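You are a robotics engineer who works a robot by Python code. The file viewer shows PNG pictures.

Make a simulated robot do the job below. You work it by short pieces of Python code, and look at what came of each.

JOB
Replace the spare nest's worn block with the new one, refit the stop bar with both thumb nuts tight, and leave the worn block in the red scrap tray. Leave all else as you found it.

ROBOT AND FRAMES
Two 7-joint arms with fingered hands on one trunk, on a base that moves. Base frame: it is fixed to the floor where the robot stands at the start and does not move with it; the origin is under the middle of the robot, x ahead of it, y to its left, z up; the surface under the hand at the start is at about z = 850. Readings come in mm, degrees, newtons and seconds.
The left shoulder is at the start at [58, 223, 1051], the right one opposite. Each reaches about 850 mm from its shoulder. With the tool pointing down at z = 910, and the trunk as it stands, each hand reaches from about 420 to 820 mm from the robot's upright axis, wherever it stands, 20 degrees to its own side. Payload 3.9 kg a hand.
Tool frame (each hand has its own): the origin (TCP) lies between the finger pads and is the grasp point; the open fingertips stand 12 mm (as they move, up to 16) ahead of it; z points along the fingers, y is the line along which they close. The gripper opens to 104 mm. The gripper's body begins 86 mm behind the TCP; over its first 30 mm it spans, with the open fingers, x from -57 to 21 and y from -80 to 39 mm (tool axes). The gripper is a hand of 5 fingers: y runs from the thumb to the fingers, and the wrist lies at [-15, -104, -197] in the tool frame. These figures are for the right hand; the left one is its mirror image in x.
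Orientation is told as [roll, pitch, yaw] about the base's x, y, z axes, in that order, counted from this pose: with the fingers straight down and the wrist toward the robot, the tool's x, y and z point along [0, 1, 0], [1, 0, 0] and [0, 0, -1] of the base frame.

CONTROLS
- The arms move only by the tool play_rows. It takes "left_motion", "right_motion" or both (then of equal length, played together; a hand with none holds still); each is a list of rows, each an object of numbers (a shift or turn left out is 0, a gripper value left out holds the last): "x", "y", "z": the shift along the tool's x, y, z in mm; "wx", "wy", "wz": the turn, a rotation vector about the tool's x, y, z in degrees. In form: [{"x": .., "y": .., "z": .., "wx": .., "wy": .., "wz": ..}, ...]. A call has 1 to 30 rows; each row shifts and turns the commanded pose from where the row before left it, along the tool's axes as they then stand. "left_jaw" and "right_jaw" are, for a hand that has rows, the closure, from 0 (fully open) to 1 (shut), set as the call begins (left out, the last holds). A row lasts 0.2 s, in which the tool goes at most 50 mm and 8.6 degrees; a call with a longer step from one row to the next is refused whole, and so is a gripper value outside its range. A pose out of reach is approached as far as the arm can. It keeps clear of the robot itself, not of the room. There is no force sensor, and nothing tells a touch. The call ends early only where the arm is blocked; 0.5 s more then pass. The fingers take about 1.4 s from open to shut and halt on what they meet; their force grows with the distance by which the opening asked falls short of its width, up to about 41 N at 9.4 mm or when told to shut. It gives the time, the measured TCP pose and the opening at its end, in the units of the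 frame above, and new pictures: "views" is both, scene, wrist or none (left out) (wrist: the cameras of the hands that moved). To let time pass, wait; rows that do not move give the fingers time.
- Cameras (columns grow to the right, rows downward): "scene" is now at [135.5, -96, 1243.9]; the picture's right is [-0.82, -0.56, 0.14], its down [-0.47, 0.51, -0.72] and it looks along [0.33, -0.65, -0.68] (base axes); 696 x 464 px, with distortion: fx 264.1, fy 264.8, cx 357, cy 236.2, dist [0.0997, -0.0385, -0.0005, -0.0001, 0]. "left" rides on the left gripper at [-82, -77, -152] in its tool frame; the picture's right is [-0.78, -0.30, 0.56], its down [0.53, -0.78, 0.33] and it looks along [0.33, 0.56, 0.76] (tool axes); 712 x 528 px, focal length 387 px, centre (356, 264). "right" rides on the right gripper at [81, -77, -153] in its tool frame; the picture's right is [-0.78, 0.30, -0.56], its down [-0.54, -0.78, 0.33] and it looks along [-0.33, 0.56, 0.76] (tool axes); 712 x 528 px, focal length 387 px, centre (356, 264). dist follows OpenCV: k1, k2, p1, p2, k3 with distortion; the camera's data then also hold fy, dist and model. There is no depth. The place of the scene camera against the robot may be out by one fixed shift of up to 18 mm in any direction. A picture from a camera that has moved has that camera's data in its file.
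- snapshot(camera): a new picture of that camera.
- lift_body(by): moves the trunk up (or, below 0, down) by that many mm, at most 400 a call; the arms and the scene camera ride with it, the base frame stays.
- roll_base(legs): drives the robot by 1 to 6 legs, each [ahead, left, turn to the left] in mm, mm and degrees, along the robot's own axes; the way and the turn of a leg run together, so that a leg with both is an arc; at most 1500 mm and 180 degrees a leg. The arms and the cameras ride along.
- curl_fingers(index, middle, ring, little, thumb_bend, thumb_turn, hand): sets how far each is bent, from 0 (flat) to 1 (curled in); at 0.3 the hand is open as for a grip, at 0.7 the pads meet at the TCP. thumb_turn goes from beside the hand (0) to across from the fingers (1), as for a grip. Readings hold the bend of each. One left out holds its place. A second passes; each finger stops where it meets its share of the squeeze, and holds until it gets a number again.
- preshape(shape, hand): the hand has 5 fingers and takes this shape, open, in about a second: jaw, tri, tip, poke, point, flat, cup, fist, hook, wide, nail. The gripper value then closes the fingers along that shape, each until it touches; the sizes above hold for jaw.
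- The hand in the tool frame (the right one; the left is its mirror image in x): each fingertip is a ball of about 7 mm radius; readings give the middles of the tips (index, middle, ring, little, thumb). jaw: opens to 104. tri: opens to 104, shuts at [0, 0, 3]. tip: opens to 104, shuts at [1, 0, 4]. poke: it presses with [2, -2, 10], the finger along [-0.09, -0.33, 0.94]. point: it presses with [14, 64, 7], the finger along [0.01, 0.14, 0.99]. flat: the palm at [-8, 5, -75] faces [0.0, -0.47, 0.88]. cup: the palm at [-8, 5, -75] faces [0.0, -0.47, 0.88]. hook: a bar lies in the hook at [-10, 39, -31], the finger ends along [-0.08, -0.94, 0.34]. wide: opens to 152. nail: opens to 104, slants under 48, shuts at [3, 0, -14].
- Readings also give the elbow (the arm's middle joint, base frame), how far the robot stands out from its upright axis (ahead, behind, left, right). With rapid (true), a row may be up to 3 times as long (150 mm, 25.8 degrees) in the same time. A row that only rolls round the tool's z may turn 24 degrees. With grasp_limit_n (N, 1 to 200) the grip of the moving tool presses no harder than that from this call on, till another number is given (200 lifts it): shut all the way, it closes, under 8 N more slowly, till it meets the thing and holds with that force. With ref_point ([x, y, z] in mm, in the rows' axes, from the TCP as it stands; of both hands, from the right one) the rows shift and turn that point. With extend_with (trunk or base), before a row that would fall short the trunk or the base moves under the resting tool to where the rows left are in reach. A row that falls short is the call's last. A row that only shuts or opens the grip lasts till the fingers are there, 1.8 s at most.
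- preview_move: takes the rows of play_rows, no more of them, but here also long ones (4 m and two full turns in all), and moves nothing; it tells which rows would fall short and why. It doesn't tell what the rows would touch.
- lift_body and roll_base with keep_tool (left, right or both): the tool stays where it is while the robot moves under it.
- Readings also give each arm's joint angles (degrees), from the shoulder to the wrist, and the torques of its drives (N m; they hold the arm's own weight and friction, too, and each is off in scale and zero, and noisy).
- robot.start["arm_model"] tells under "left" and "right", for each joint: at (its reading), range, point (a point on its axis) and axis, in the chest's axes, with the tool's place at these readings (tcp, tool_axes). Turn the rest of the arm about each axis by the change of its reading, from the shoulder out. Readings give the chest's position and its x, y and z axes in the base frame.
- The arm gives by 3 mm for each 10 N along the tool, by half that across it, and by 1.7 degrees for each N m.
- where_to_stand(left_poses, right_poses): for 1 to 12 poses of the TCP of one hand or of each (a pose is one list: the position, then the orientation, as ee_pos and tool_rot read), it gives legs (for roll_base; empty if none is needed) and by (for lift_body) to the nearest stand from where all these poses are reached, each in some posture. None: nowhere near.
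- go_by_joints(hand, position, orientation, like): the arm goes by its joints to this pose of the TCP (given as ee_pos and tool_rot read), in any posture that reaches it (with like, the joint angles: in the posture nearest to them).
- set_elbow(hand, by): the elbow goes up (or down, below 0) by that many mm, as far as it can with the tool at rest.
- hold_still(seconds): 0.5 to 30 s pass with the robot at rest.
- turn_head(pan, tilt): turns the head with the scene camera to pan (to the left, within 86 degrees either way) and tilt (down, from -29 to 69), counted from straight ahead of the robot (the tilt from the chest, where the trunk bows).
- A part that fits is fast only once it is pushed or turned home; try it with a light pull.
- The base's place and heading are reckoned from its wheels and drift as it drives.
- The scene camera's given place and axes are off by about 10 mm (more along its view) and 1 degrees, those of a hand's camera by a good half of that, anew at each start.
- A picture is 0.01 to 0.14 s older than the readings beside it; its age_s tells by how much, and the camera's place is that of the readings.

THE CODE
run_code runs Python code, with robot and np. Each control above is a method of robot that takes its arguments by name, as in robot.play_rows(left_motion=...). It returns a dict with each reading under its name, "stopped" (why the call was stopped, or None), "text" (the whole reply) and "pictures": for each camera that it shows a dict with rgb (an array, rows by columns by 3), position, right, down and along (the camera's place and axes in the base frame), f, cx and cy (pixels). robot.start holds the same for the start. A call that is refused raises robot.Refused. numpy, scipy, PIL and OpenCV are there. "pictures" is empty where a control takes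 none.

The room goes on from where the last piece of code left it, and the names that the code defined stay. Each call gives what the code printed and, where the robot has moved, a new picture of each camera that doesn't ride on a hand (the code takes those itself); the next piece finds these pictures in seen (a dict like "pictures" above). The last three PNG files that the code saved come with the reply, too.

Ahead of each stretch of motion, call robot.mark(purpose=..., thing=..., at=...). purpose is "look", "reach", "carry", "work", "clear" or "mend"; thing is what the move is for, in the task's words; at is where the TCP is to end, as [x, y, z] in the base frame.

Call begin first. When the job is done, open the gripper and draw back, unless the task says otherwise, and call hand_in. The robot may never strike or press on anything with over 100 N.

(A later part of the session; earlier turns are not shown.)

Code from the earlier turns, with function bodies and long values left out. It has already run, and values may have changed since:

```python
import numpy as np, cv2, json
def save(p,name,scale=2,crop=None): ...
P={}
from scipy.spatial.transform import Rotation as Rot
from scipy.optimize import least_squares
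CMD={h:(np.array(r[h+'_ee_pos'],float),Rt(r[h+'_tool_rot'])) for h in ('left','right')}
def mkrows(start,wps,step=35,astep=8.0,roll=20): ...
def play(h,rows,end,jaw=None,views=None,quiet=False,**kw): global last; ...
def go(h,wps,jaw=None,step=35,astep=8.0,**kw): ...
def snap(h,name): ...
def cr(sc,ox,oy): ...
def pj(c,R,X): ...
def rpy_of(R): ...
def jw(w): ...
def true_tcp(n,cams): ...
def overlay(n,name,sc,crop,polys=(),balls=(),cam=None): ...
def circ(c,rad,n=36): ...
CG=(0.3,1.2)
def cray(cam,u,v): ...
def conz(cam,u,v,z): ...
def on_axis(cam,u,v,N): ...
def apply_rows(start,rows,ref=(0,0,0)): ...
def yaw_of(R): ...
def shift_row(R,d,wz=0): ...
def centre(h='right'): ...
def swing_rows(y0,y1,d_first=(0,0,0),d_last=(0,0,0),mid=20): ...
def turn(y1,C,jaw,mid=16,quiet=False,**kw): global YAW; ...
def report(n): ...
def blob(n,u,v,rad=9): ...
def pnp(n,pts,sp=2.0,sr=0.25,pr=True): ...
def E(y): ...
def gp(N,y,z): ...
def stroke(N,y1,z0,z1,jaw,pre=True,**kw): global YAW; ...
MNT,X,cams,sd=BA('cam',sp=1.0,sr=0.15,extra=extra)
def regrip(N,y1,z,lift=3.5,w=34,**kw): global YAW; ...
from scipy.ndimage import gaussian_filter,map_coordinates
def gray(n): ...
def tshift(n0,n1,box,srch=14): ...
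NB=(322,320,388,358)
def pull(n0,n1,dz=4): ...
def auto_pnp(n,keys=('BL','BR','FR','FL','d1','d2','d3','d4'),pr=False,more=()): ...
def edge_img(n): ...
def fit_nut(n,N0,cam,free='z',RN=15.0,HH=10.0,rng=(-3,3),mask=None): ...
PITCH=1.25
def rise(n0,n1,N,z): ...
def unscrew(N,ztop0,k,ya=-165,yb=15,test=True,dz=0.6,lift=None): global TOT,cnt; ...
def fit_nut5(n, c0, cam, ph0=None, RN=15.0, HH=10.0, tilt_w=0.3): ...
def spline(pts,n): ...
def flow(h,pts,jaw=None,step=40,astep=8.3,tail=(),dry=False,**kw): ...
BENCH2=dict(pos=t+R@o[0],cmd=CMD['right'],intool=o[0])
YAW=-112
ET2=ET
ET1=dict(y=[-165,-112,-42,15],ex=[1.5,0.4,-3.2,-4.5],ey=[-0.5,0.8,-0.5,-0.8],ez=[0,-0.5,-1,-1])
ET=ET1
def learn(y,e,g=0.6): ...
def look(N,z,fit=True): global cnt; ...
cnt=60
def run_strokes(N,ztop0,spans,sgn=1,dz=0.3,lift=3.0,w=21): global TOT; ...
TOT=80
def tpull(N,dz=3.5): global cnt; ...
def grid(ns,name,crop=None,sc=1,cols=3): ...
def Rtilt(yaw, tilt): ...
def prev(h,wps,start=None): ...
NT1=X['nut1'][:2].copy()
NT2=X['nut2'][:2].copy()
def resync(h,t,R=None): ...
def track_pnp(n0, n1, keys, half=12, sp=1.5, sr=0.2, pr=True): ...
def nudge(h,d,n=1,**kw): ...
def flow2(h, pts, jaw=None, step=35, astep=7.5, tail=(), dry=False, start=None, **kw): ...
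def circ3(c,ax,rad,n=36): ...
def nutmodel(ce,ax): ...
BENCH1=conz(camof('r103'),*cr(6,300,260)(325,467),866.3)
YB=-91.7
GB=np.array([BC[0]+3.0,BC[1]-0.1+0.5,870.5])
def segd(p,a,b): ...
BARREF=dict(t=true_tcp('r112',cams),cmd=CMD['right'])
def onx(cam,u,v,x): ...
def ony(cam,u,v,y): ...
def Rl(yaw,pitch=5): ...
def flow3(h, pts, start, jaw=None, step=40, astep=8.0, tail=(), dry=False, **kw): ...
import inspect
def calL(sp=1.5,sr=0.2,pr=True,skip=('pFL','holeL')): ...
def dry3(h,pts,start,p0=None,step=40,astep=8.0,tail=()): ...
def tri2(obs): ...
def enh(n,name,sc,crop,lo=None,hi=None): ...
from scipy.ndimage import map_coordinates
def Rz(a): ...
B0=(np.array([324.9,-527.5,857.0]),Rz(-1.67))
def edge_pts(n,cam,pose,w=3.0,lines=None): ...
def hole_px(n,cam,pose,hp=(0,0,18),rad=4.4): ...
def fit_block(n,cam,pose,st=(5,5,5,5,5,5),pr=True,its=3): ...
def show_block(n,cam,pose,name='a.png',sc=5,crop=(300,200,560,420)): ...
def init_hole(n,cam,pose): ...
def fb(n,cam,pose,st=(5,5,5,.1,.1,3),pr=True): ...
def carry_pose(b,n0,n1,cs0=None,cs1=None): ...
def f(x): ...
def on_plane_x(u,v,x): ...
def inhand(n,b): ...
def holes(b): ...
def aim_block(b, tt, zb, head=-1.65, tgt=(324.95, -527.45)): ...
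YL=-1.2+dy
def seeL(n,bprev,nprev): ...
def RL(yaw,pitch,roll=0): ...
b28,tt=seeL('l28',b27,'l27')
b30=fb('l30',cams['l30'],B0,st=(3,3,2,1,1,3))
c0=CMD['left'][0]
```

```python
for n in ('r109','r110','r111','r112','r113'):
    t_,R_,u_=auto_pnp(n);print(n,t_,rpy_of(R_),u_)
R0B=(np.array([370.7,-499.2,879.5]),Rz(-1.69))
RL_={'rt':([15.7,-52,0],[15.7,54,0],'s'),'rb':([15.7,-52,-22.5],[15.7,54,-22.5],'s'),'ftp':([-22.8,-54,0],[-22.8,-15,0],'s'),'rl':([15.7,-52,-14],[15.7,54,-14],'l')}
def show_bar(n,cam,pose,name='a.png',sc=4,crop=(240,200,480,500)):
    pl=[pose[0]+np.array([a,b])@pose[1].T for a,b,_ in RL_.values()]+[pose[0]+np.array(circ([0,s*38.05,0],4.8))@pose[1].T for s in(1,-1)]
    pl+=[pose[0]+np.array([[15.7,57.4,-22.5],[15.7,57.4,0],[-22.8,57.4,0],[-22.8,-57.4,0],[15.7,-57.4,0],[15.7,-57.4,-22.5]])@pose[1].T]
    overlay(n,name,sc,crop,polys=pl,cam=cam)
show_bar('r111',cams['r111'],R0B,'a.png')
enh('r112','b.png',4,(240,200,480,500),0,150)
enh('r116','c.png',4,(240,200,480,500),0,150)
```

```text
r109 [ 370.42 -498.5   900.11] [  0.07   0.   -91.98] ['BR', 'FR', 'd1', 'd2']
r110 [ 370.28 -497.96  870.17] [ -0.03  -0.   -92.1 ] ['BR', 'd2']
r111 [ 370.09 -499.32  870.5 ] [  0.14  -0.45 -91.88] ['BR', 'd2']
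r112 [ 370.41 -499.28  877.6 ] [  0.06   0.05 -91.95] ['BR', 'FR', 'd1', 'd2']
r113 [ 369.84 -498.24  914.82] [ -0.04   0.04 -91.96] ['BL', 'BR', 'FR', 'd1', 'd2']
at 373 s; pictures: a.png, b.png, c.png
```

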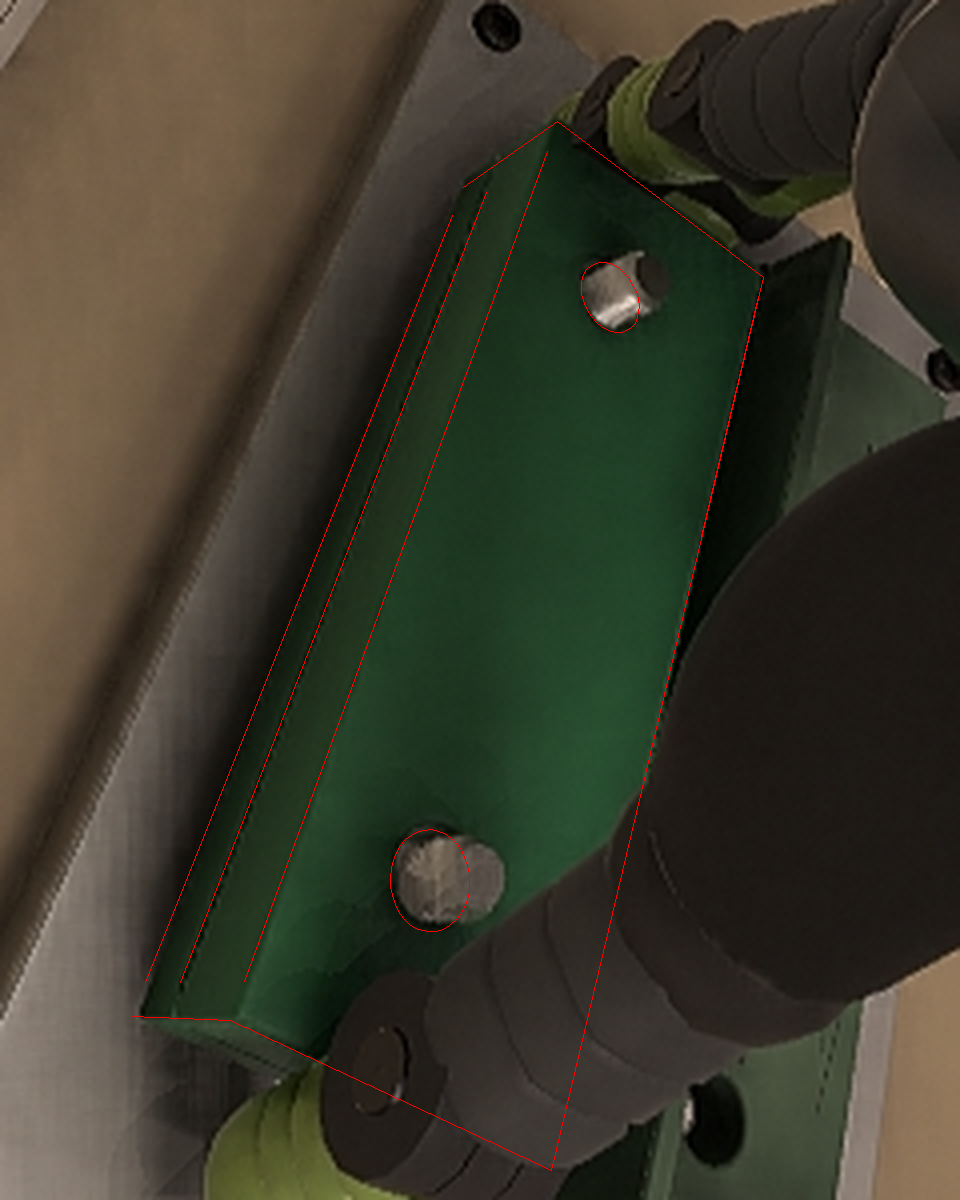

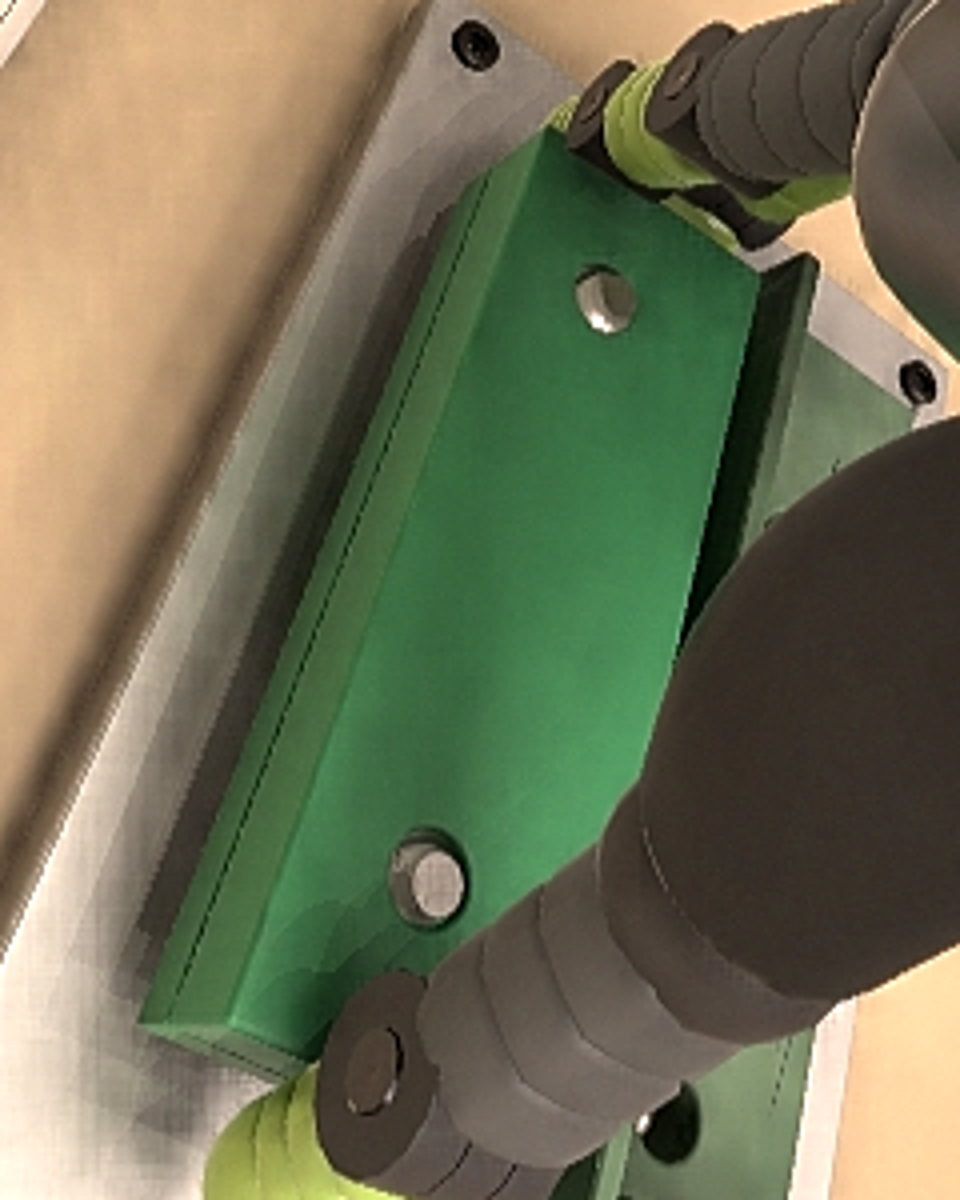

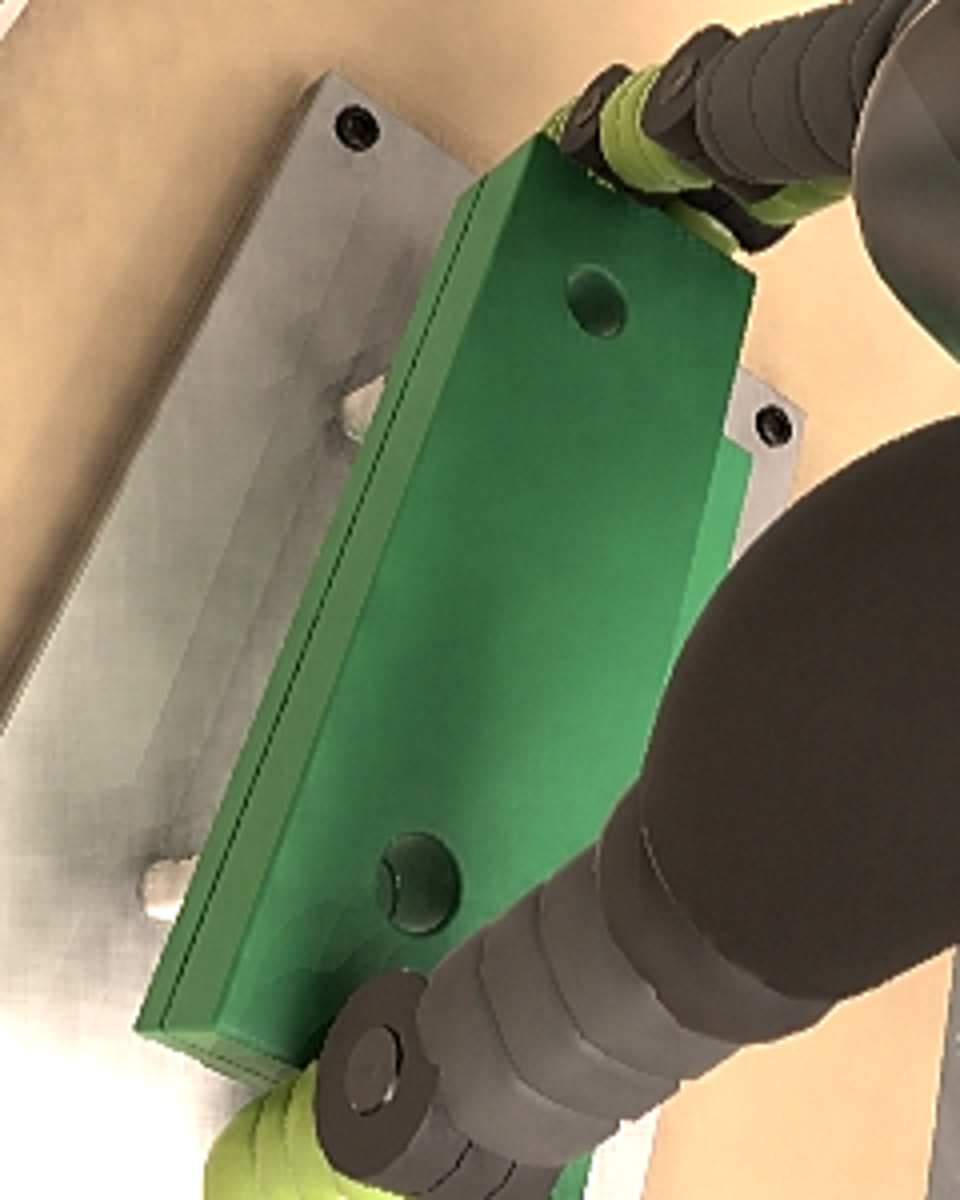

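```python
f4=cr(4,240,200)
BP=np.array([[15.7,-57.4,0],[15.7,-57.4,-22.5],[15.7,57.4,0],[15.7,57.4,-22.5],[-22.8,-57.4,0],[0,-38.05,0],[0,38.05,0]])
u112=np.array([f4(*p) for p in [(548,125),(465,190),(230,1027),(138,1022),(760,272),(605,300),(429,878)]])
u116=np.array([f4(*p) for p in [(540,132),(461,197),(216,1033),(133,1029),(756,275),(596,301),(419,884)]])
def fitpts(cam,uv,pose,off=0):
    def ps(x): return pose[0]+x[:3],Rot.from_rotvec(np.radians(x[3:])).as_matrix()@pose[1]
    so=least_squares(lambda x:(pj(*cam,ps(x)[0]+BP@ps(x)[1].T)+off-uv).ravel(),np.zeros(6));return ps(so.x),so
p112,so=fitpts(cams['r112'],u112,(R0B[0]+[0,0,7.1],R0B[1]));print(so.x,so.fun.round(1))
p116,so=fitpts(cams['r116'],u116,(R0B[0]+[0,0,42],R0B[1]));print(so.x,so.fun.round(1))
ref=(R0B[0]+[0,0,7.1],R0B[1])
OFB={}
for n,pose in (('r110',R0B),('r111',R0B),('r112',p112),('r116',p116)):
    e=edge_pts(n,cams[n],pose,w=2.5,lines=RL_)
    print(n,{k:(np.polyfit([a[1]-.5 for a in e if a[0]==k],[a[5] for a in e if a[0]==k],1).round(2).tolist(),sum(a[0]==k for a in e)) for k in RL_ if sum(a[0]==k for a in e)>3})
show_bar('r116',cams['r116'],p116,'a.png');show_bar('r110',cams['r110'],R0B,'b.png')
```

```text
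[-0.14 -0.31 -1.51 -0.07  2.01  0.76] [ 0.3 -0.1 -1.   0.2 -0.2 -0.6  0.4 -0.3  0.3  0.2  0.1 -0.5  0.   1.1]
[-1.19  1.54 -1.62 -0.04  3.62  0.88] [ 0.  -0.5 -1.1  0.3 -0.1 -0.7  0.2 -0.2  0.5 -0.1  0.4  0.3 -0.   0.9]
r110 {'rt': ([-1.06, 1.45], 40), 'rb': ([-0.04, 0.69], 41), 'ftp': ([0.02, 0.04], 15), 'rl': ([0.5, 1.26], 42)}
r111 {'rt': ([-2.65, 0.11], 41), 'rb': ([-2.17, -0.2], 37), 'ftp': ([-0.53, 0.1], 15), 'rl': ([-1.66, 0.16], 42)}
r112 {'rt': ([-0.59, 0.65], 42), 'rb': ([0.88, 0.16], 40), 'ftp': ([-0.25, -0.52], 15), 'rl': ([0.77, 0.57], 42)}
r116 {'rt': ([0.14, 0.98], 42), 'rb': ([0.32, -0.03], 42), 'ftp': ([-0.2, -0.3], 15), 'rl': ([0.59, 0.4], 42)}
at 373 s; pictures: a.png, b.png
```

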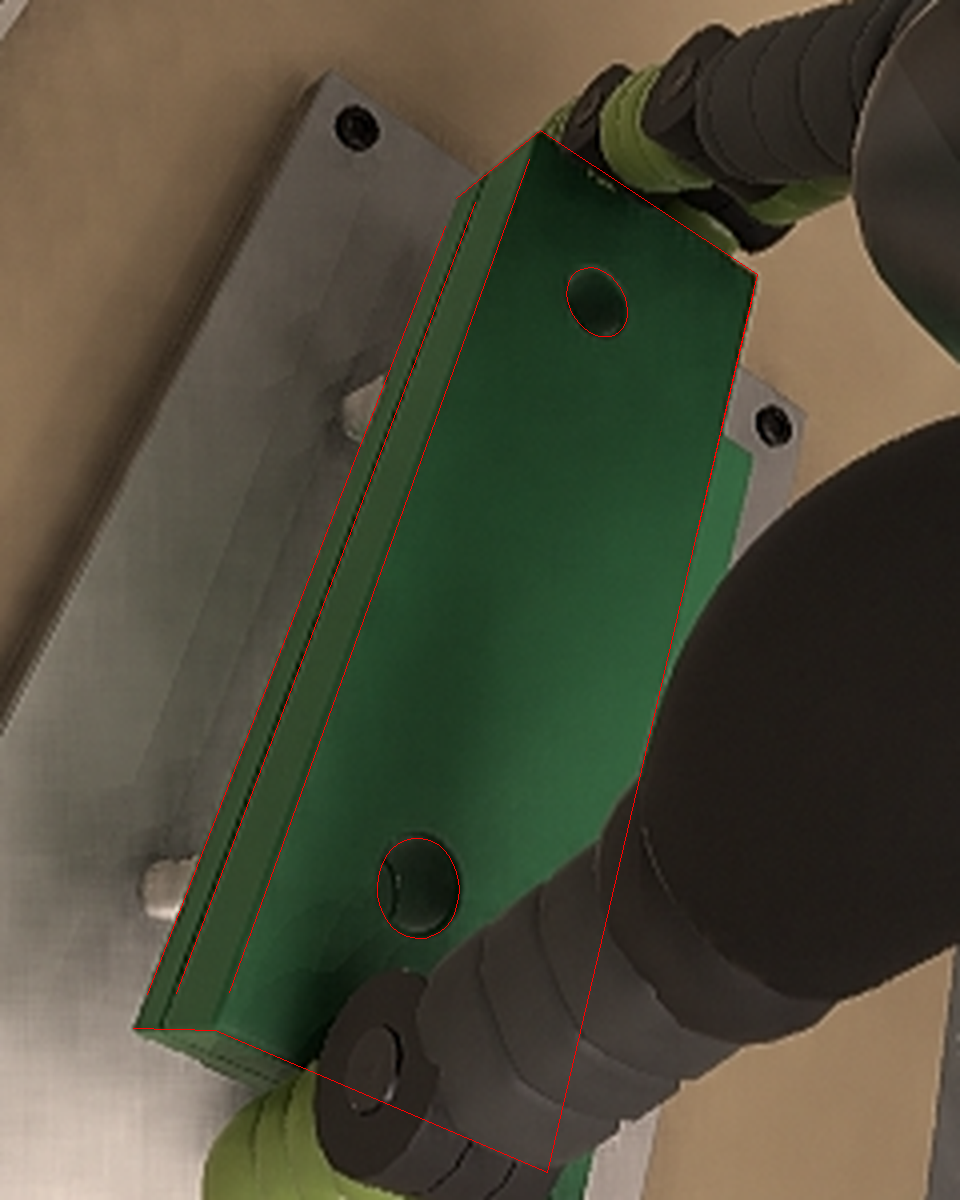

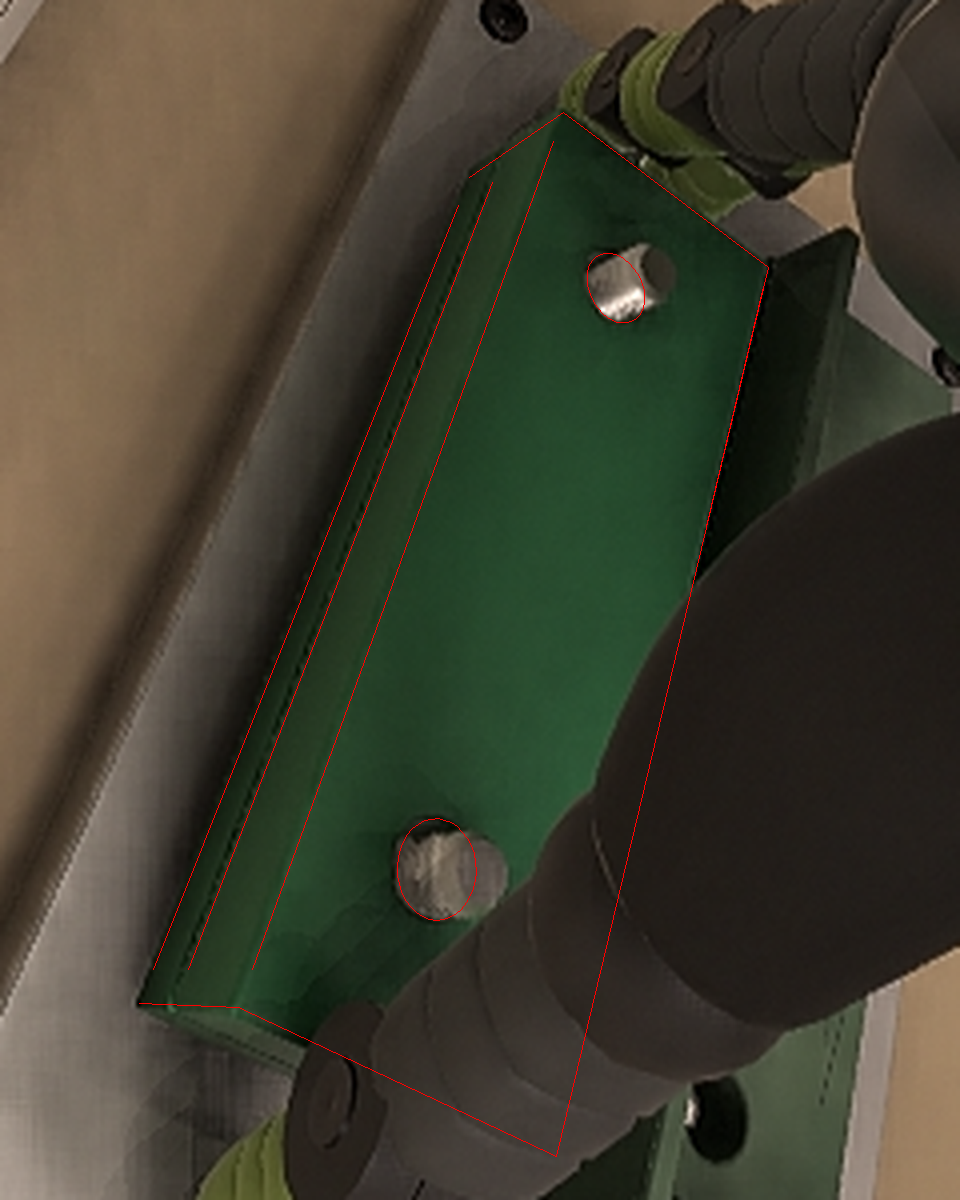

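```python
def hand_for(n,pose,goal,h='right'):
    t,R=true_tcp(n,cams);dR=goal[1]@pose[1].T;t1=goal[0]+dR@(t-pose[0])
    return CMD[h][0]+(t1-t),dR@CMD[h][1]
OFB={'rt':1.0,'rb':0.1,'ftp':-0.3,'rl':0.5}
def fit_bar(n,pose,pr=True):
    cam=cams[n];p0=pose
    for it in range(3):
        e=edge_pts(n,cam,pose,w=3.0 if it==0 else 2.25,lines=RL_);hs=[hole_px2(n,cam,pose,s) for s in (-1,1)]
        Pm=np.array([a[2] for a in e]);U=np.array([a[3] for a in e]);N=np.array([a[4] for a in e]);off=np.array([OFB[a[0]] for a in e])
        def ps(x): return p0[0]+x[:3],Rot.from_rotvec(np.radians(x[3:])).as_matrix()@p0[1]
        def f(x):
            t,Rr=ps(x);return np.r_[(((U-pj(*cam,t+Pm@Rr.T))*N).sum(1)-off)/0.6,((np.array(hs)-pj(*cam,t+BP[5:]@Rr.T))/0.3).ravel(),x/[2,2,1,1,2,2]]
        so=least_squares(f,np.zeros(6),loss='soft_l1');pose=ps(so.x)
    rv=np.degrees(Rot.from_matrix(pose[1]@R0B[1].T).as_rotvec())
    bot=[pose[0]+pose[1]@[0,s*38.05,-22.5]-(R0B[0]+R0B[1]@[0,s*38.05,-22.5]) for s in(-1,1)]
    if pr: print(n,'bar off',pose[0]-R0B[0],'rot',rv,'hole bottoms off',bot,'d',so.x,'holeres',so.fun[len(e):len(e)+4]*.3)
    return pose
def hole_px2(n,cam,pose,s):
    im=P[n]['rgb'].astype(np.float32);im=[gaussian_filter(im[...,i],0.6) for i in range(3)];hp=(0,s*38.05,0)
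    q=pj(*cam,pose[0]+np.array(circ(hp,4.9,32)[:-1])@pose[1].T);c=q.mean(0);ds=[];A=[]
    for p in q:
        nv=(p-c)/np.linalg.norm(p-c);ss=np.arange(-3,3.01,.25);z=p+ss[:,None]*nv;pr=np.stack([map_coordinates(a,[z[:,1],z[:,0]],order=1) for a in im],1)
        gr=pr[:,1]-0.5*pr[:,0];g=gr[6:]-gr[:-6];i=g.argmax()
        if 0<i<len(g)-1 and g[i]>3: ds.append(ss[3:-3][i]);A.append([*nv,1])
    A=np.array(A);ds=np.array(ds);x=least_squares(lambda x:np.r_[A@x-ds,x[2]*2],np.zeros(3),loss='cauchy',f_scale=0.3).x
    return pj(*cam,pose[0]+pose[1]@np.array(hp,float))[0]+x[:2]
q112=fit_bar('r112',p112);q116=fit_bar('r116',p116)
t1,R1=hand_for('r116',p116,(R0B[0]+[0,0,33.5],R0B[1]));print(t1,rpy_of(R1))
r=go('right',[(t1,R1,1)])
def seeR(n,pprev,nprev):
    snap('right',n);tt,RR,used=auto_pnp(n);print('tcp',tt,rpy_of(RR),'true-cmd',tt-CMD['right'][0],used)
    p=fit_bar(n,carry_pose(pprev,nprev,n,cams[nprev],cams[n]));return p
q117=seeR('r117',q116,'r116')
show_bar('r117',cams['r117'],q117)
```

```text
r112 bar off [ 0.08 -0.16  6.25] rot [1.28 1.64 0.04] hole bottoms off [array([-0.56,  0.35,  5.45]), array([-0.58,  0.33,  7.08])] d [ 0.21  0.14  0.66  1.34 -0.36 -0.75] holeres [-0.33  0.13 -0.48 -0.24]
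r116 bar off [-1.29  1.41 40.25] rot [0.83 3.84 0.39] hole bottoms off [array([-2.55,  1.73, 39.81]), array([-3.04,  1.73, 40.79])] d [-0.09 -0.14 -0.13  0.86  0.22 -0.51] holeres [ 0.14  0.15 -0.04 -0.08]
[ 371.71 -500.03  906.09] [  3.62   0.18 -92.57]
t 373.6 right pos [ 367.9 -501.8  907.4] rot [  3.7   0.2 -92.6] w 117.8 | err [-3.81 -1.77  1.31] [ 0.02 -0.08 -0.03] stopped None
    q [ 102.8   17.3 -116.1  112.5 -102.    99.6  -14. ] elbow [ 235.8 -651.9 1231.7]
tcp [ 370.23 -499.99  907.27] [  3.74   0.32 -92.63] true-cmd [-1.48  0.04  1.17] ['BR', 'FR', 'd1', 'd2', 'd3']
r117 bar off [-0.35 -0.5  34.51] rot [ 1.23  0.14 -0.49] hole bottoms off [array([-0.72,  0.  , 33.7 ]), array([-0.07, -0.03, 35.32])] d [ 0.02 -0.01  0.21  0.37 -0.19 -0.12] holeres [ 0.25  0.3  -0.23 -0.17]
at 374 s; pictures: scene, a.png
```

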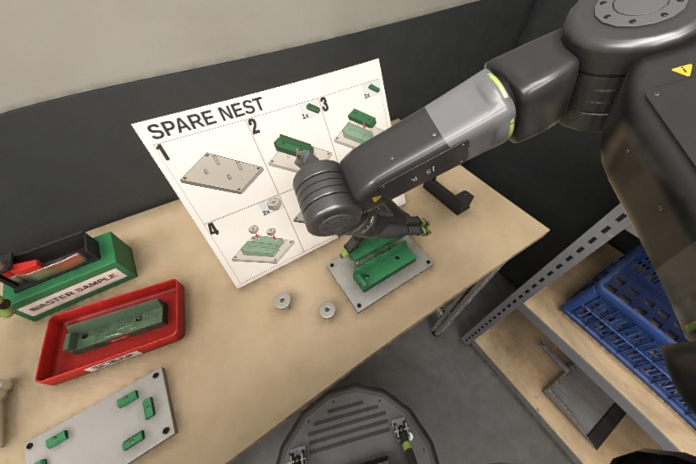

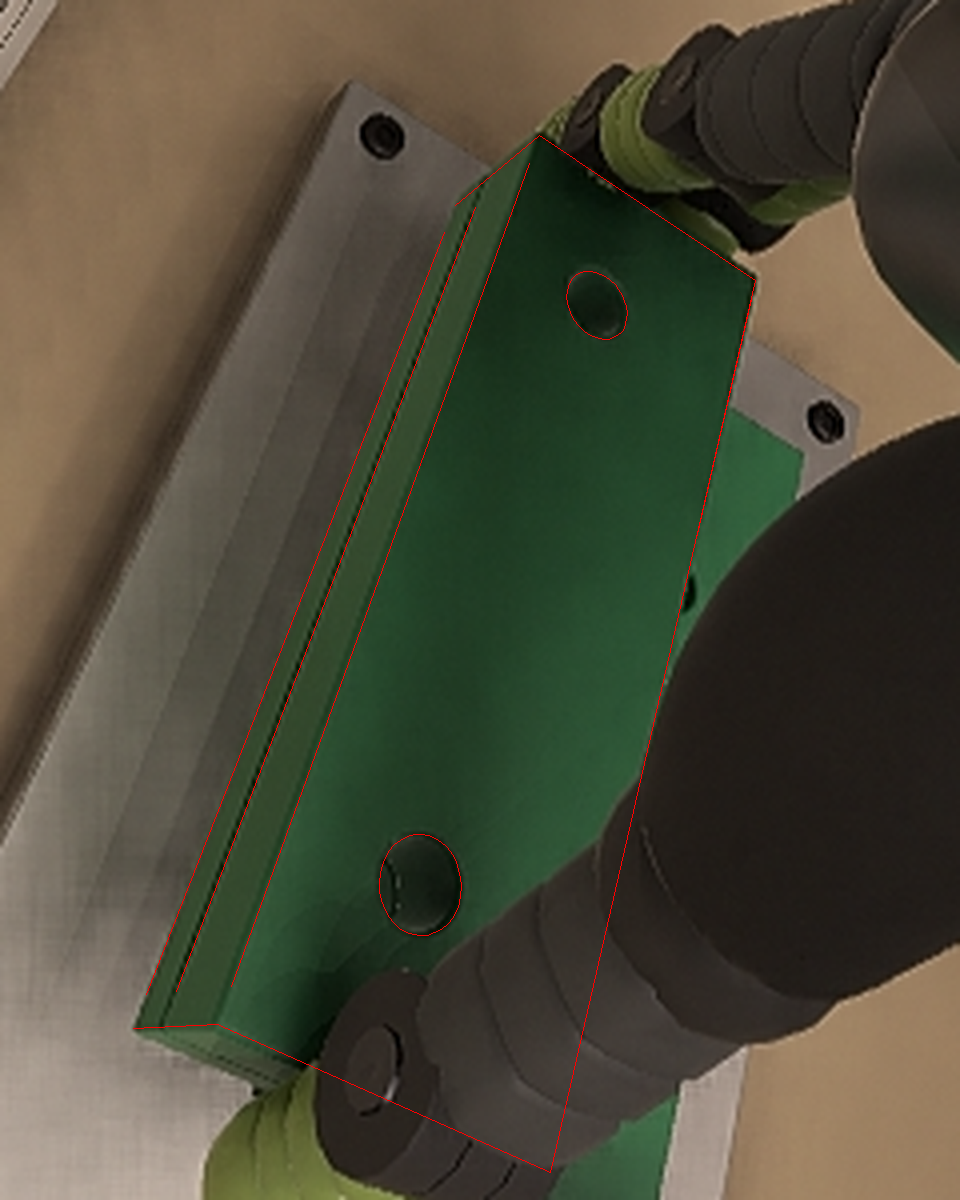

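```python
robot.mark(purpose='work',thing='stop bar (down the studs)',at=[370.5,-499.8,872.5])
r=nudge('right',[0.4,0,-2.5],1) if False else None
rows,end=mkrows(CMD['right'],[(CMD['right'][0]+[0.4,0,-3],Rz(0.2)@CMD['right'][1],1),(CMD['right'][0]+[0.4,0,-11],Rz(0.2)@CMD['right'][1],2)])
r=play('right',rows,end)
q118=seeR('r118',q117,'r117')
show_bar('r118',cams['r118'],q118)
```

```text
t 374.7 right pos [ 370.9 -501.3  896. ] rot [  3.6   0.3 -92.5] w 117.7 | err [-1.21 -1.27  0.91] [ 0.12  0.01 -0.13] stopped None
    q [ 101.5   17.  -117.   111.7 -103.3   98.7  -13.9] elbow [ 236.9 -648.  1224.9]
tcp [ 371.27 -499.97  895.43] [  3.61   0.28 -92.52] true-cmd [-0.84  0.06  0.33] ['BR', 'FR', 'd1', 'd2']
r118 bar off [ 0.58 -0.28 22.84] rot [ 1.25  1.07 -0.13] hole bottoms off [array([ 0.06,  0.22, 22.04]), array([ 0.25,  0.2 , 23.66])] d [-0.13  0.19  0.18  0.07  0.79  0.26] holeres [ 0.29  0.17 -0.28 -0.12]
at 375 s; pictures: scene, a.png
```

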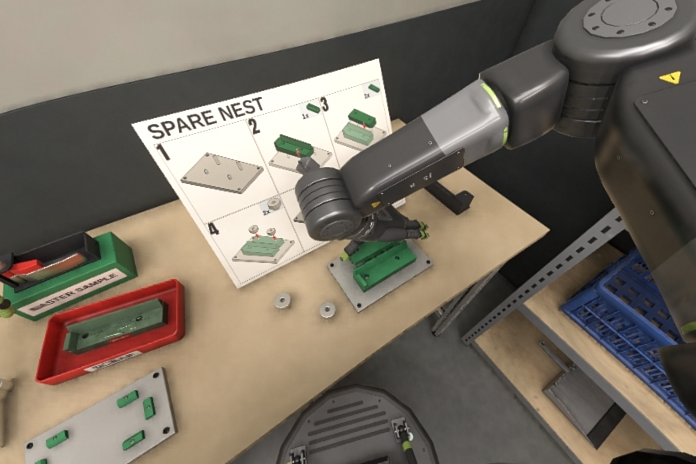

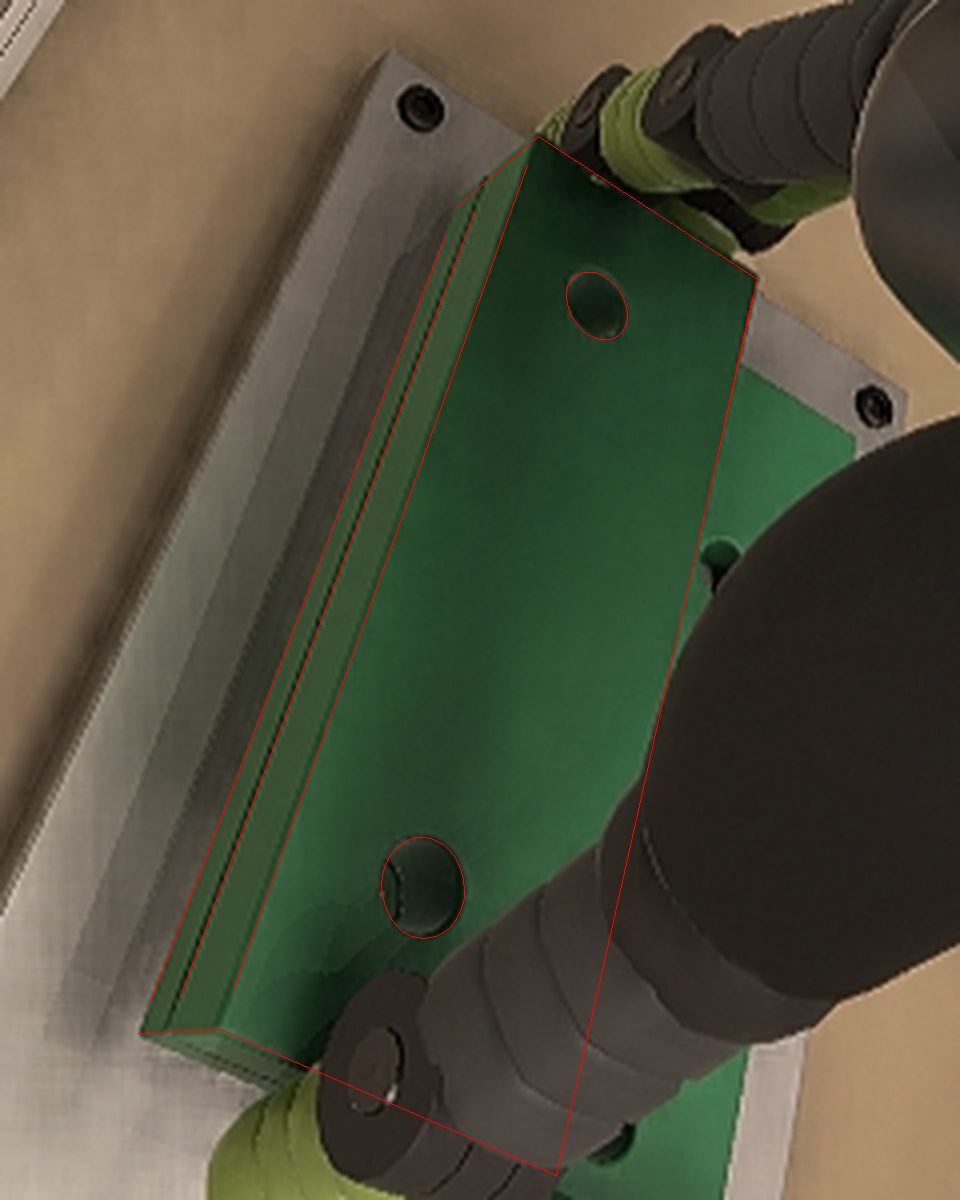

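```python
r=nudge('right',[-0.4,0.1,-14],3)
q119=seeR('r119',q118,'r118')
off=q119[0]-R0B[0]
if off[2]<10.3 and np.abs(off[:2]).max()<1.5:
    r=nudge('right',[-off[0]*0.6,-off[1]*0.3,-off[2]-2.5],3)
    q120=seeR('r120',q119,'r119')
    show_bar('r120',cams['r120'],R0B)
else: show_bar('r119',cams['r119'],q119)
```

```text
t 375.8 right pos [ 370.2 -502.1  881.8] rot [  3.6   0.2 -92.5] w 117.8 | err [-1.51 -2.17  0.71] [ 0.02  0.02 -0.13] stopped None
    q [  99.9   16.5 -118.1  111.  -104.8   97.9  -13.2] elbow [ 239.2 -645.7 1214.5]
tcp [ 370.79 -500.21  881.52] [  3.66   0.38 -92.53] true-cmd [-0.92 -0.28  0.42] ['BR', 'FR', 'd1', 'd2']
r119 bar off [ 0.17 -0.33  9.1 ] rot [ 1.24  0.67 -0.16] hole bottoms off [array([-0.2 ,  0.17,  8.3 ]), array([0.01, 0.15, 9.92])] d [ 0.08  0.2   0.17 -0.11 -0.34 -0.01] holeres [-0.24 -0.02 -1.08 -0.11]
t 376.6 right pos [ 369.6 -501.4  872.6] rot [  4.   -0.3 -92.7] w 117.8 | err [-2.01 -1.57  3.11] [-0.5  -0.36 -0.33] stopped None
    q [  98.9   16.  -118.8  110.4 -105.9   97.6  -12.5] elbow [ 241.2 -643.6 1208.7]
tcp [ 370.58 -500.03  872.55] [  3.86  -0.06 -92.71] true-cmd [-1.03 -0.2   3.06] ['BR', 'd2']
r120 bar off [0.24 0.25 1.04] rot [ 0.95 -1.07 -0.66] hole bottoms off [array([0.23, 0.64, 0.39]), array([1.09, 0.6 , 1.7 ])] d [ 0.3   0.35  0.9   0.15 -1.55 -0.34] holeres [-1.04 -0.2   1.02  0.16]
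at 377 s; pictures: scene, a.png
```

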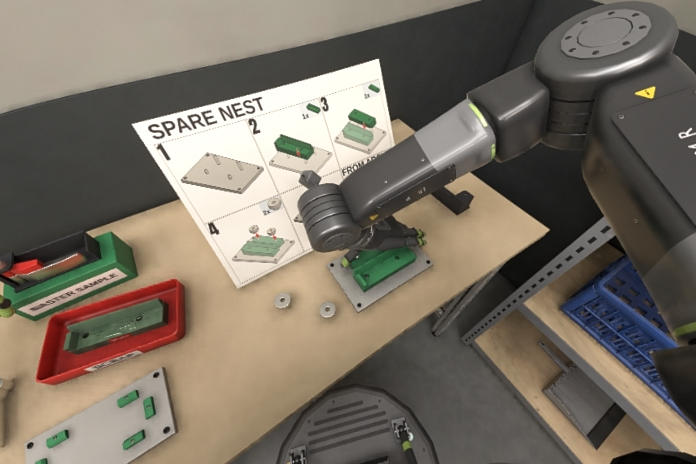

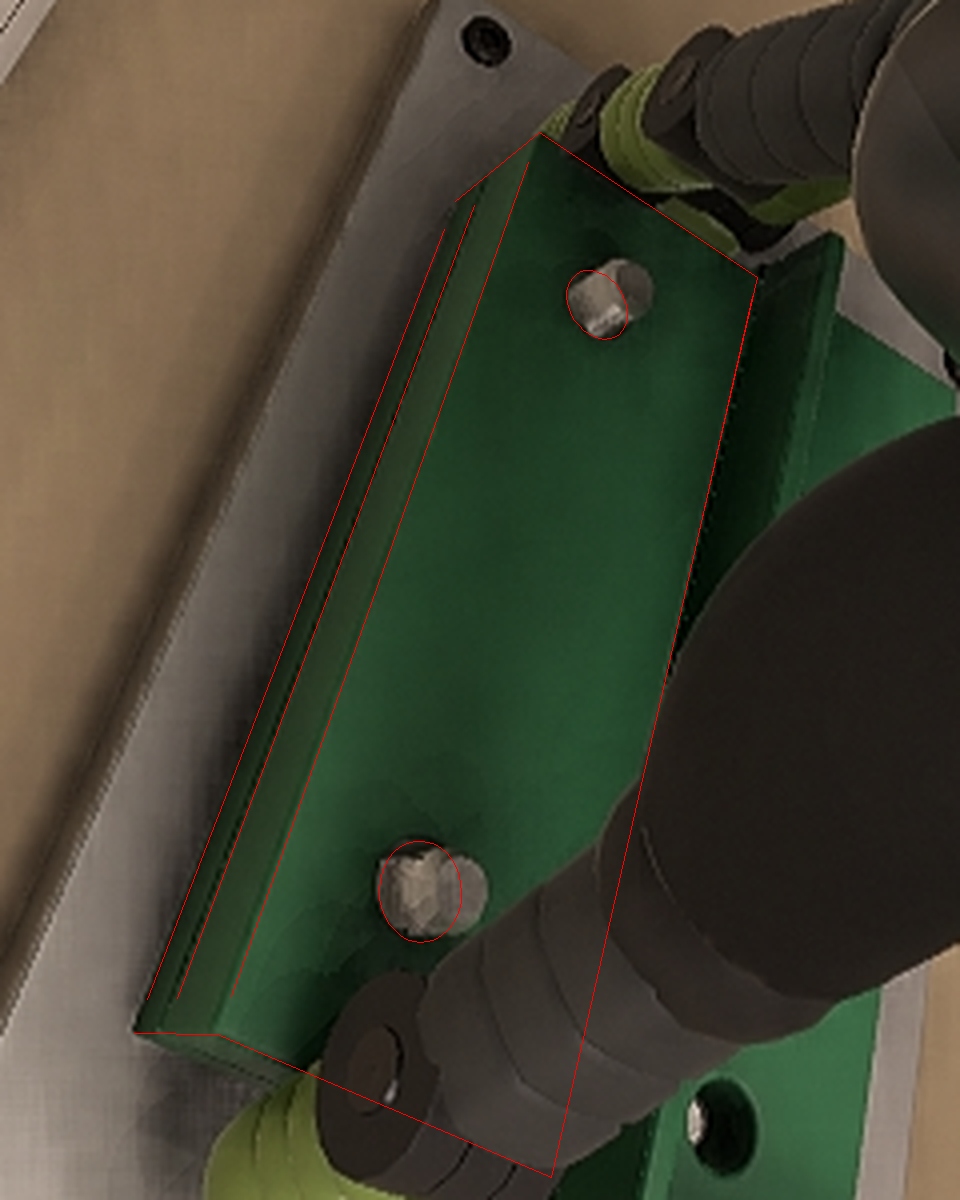

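```python
robot.mark(purpose='clear',thing='stop bar',at=[370,-495,915])
r=nudge('right',[0,0,2.3],1)
last=robot.curl_fingers(index=0.215,middle=0.235,thumb_bend=0.14,hand='right');print(last['right_fingertips'],last['right_ee_pos'])
snap('right','r121');tt,RR,used=auto_pnp('r121');print(tt,used)
show_bar('r121',cams['r121'],R0B)
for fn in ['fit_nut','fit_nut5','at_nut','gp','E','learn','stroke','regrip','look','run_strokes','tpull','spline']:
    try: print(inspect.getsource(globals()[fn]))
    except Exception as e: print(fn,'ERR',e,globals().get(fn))
print('ET',ET);print('ET1',ET1);print('ET2',ET2);print(CG,NB,NT1,NT2,PITCH,YAW,TOT,cnt)
```

```text
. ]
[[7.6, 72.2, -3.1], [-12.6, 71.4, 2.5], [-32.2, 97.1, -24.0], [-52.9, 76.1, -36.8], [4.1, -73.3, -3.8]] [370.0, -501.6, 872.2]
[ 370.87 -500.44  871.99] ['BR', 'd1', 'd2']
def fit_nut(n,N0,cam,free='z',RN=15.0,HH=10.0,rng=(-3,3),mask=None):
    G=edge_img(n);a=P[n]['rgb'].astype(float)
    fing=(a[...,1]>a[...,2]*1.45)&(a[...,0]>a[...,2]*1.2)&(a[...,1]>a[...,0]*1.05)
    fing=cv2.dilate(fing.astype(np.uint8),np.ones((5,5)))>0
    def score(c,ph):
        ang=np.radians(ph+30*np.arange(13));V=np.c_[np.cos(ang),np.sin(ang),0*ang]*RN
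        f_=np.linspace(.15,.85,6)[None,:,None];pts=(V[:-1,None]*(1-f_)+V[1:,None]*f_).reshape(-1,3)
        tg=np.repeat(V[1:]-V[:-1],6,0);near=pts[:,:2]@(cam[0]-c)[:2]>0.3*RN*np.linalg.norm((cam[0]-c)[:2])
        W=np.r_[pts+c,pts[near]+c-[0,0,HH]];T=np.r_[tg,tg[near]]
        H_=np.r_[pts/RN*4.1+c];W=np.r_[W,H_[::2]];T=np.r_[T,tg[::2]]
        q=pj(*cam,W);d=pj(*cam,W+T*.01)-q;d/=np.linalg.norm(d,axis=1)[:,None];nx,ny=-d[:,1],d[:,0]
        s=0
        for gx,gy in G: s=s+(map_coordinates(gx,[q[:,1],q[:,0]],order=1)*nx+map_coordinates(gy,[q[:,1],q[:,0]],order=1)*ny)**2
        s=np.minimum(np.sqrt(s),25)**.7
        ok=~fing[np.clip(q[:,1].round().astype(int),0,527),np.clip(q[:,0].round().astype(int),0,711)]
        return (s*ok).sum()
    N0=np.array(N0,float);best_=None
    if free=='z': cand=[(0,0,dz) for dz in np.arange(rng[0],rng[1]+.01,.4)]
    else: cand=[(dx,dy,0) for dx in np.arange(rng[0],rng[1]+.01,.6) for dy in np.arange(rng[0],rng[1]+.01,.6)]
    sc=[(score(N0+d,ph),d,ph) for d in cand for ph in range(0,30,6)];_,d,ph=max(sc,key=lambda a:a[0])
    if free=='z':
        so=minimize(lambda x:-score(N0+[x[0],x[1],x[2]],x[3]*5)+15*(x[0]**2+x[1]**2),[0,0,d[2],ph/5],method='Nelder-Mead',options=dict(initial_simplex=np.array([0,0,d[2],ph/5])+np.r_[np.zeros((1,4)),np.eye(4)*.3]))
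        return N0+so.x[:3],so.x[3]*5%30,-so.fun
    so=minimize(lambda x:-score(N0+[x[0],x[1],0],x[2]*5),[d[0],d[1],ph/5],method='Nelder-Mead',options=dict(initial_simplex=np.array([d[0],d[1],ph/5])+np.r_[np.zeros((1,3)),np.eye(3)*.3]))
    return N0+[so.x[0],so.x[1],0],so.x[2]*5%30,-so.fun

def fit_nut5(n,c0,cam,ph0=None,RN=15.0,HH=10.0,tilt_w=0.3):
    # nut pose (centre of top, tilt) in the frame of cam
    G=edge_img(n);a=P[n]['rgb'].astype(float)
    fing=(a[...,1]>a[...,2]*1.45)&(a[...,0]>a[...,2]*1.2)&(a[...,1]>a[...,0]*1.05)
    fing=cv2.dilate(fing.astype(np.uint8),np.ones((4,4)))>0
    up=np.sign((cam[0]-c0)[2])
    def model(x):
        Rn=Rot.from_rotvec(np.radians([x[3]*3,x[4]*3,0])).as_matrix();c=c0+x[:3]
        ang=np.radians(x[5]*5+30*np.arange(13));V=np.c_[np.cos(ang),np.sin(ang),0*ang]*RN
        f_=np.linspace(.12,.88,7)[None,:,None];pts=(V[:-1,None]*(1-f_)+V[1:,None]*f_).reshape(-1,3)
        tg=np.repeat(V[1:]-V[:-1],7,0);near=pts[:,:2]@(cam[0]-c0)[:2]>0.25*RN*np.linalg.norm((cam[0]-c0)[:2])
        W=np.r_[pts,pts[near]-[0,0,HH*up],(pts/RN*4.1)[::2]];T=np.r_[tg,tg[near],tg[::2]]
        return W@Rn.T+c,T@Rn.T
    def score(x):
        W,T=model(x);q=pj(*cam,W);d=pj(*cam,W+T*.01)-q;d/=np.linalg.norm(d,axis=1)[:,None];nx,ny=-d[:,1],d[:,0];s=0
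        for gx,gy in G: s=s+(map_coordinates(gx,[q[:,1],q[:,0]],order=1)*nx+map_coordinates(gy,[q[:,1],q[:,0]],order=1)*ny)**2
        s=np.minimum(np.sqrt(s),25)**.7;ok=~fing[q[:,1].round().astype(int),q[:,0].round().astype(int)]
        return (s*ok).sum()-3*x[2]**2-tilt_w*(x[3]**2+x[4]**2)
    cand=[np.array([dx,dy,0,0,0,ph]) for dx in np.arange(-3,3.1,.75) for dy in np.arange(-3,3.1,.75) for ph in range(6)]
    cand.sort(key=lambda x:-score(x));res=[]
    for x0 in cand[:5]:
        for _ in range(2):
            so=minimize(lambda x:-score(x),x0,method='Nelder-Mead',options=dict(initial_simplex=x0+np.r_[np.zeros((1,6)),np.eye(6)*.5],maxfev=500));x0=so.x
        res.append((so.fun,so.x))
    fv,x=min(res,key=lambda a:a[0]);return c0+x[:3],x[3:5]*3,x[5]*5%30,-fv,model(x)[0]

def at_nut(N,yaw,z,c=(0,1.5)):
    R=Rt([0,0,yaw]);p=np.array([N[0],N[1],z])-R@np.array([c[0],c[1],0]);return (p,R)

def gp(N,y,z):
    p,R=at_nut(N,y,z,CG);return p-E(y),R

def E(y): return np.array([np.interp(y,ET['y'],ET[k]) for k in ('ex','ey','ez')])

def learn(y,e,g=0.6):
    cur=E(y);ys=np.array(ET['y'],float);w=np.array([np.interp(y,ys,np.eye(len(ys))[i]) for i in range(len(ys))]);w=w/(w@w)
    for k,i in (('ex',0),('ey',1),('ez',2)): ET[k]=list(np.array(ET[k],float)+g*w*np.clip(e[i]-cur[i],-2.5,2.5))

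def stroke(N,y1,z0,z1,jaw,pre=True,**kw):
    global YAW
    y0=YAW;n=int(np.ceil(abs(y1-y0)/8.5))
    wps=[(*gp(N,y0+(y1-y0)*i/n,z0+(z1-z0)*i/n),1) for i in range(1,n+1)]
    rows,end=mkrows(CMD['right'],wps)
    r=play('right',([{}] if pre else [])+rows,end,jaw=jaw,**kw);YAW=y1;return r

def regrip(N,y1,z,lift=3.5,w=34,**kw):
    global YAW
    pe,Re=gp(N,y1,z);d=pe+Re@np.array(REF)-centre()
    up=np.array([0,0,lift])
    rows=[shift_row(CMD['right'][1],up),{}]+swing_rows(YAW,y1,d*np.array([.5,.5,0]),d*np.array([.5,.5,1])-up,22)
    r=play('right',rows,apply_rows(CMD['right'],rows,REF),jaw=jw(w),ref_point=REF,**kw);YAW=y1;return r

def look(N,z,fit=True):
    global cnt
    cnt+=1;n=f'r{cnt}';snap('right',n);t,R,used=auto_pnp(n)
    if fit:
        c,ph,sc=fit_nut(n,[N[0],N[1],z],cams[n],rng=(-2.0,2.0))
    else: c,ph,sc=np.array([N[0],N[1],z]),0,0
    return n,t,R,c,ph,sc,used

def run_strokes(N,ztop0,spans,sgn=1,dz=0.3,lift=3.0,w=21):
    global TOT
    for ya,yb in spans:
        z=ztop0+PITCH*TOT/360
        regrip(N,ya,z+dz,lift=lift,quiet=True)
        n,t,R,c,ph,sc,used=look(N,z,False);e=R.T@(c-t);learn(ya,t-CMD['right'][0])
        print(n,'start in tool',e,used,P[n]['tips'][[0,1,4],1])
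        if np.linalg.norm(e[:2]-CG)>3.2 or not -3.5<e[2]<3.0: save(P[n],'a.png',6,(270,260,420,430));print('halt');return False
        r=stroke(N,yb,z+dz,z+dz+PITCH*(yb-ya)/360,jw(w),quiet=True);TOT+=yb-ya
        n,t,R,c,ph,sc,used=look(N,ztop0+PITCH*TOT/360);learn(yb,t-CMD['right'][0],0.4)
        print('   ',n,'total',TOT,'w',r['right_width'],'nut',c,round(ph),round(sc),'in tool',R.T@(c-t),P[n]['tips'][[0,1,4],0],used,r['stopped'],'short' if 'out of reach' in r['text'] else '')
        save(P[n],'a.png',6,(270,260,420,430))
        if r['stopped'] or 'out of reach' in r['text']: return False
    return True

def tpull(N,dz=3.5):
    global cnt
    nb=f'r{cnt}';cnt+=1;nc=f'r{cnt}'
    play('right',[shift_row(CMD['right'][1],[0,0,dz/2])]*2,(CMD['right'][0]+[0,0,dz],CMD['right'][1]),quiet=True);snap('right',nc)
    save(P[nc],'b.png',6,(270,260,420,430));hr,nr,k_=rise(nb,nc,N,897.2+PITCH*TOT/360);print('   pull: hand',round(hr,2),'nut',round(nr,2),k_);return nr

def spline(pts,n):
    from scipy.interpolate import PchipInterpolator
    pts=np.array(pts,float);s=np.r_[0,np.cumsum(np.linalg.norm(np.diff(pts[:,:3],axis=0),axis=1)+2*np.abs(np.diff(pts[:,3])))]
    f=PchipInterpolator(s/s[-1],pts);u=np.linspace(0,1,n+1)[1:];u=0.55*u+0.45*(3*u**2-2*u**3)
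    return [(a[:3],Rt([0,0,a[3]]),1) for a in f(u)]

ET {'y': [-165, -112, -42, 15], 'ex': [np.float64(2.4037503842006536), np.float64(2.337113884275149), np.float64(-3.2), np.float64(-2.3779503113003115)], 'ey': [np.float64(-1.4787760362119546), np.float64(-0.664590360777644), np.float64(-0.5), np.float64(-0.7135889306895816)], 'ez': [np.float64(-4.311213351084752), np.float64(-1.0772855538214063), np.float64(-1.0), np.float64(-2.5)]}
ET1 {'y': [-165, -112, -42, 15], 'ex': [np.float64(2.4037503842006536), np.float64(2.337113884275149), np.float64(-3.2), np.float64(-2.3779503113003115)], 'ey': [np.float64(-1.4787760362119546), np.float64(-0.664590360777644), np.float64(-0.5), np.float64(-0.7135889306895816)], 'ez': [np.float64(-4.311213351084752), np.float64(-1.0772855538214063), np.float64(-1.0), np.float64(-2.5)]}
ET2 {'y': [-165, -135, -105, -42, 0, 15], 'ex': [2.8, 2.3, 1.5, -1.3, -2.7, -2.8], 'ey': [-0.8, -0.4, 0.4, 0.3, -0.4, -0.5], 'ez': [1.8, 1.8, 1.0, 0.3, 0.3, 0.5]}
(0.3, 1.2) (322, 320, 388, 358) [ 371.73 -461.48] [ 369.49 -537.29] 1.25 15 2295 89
at 378 s; pictures: scene, a.png
```

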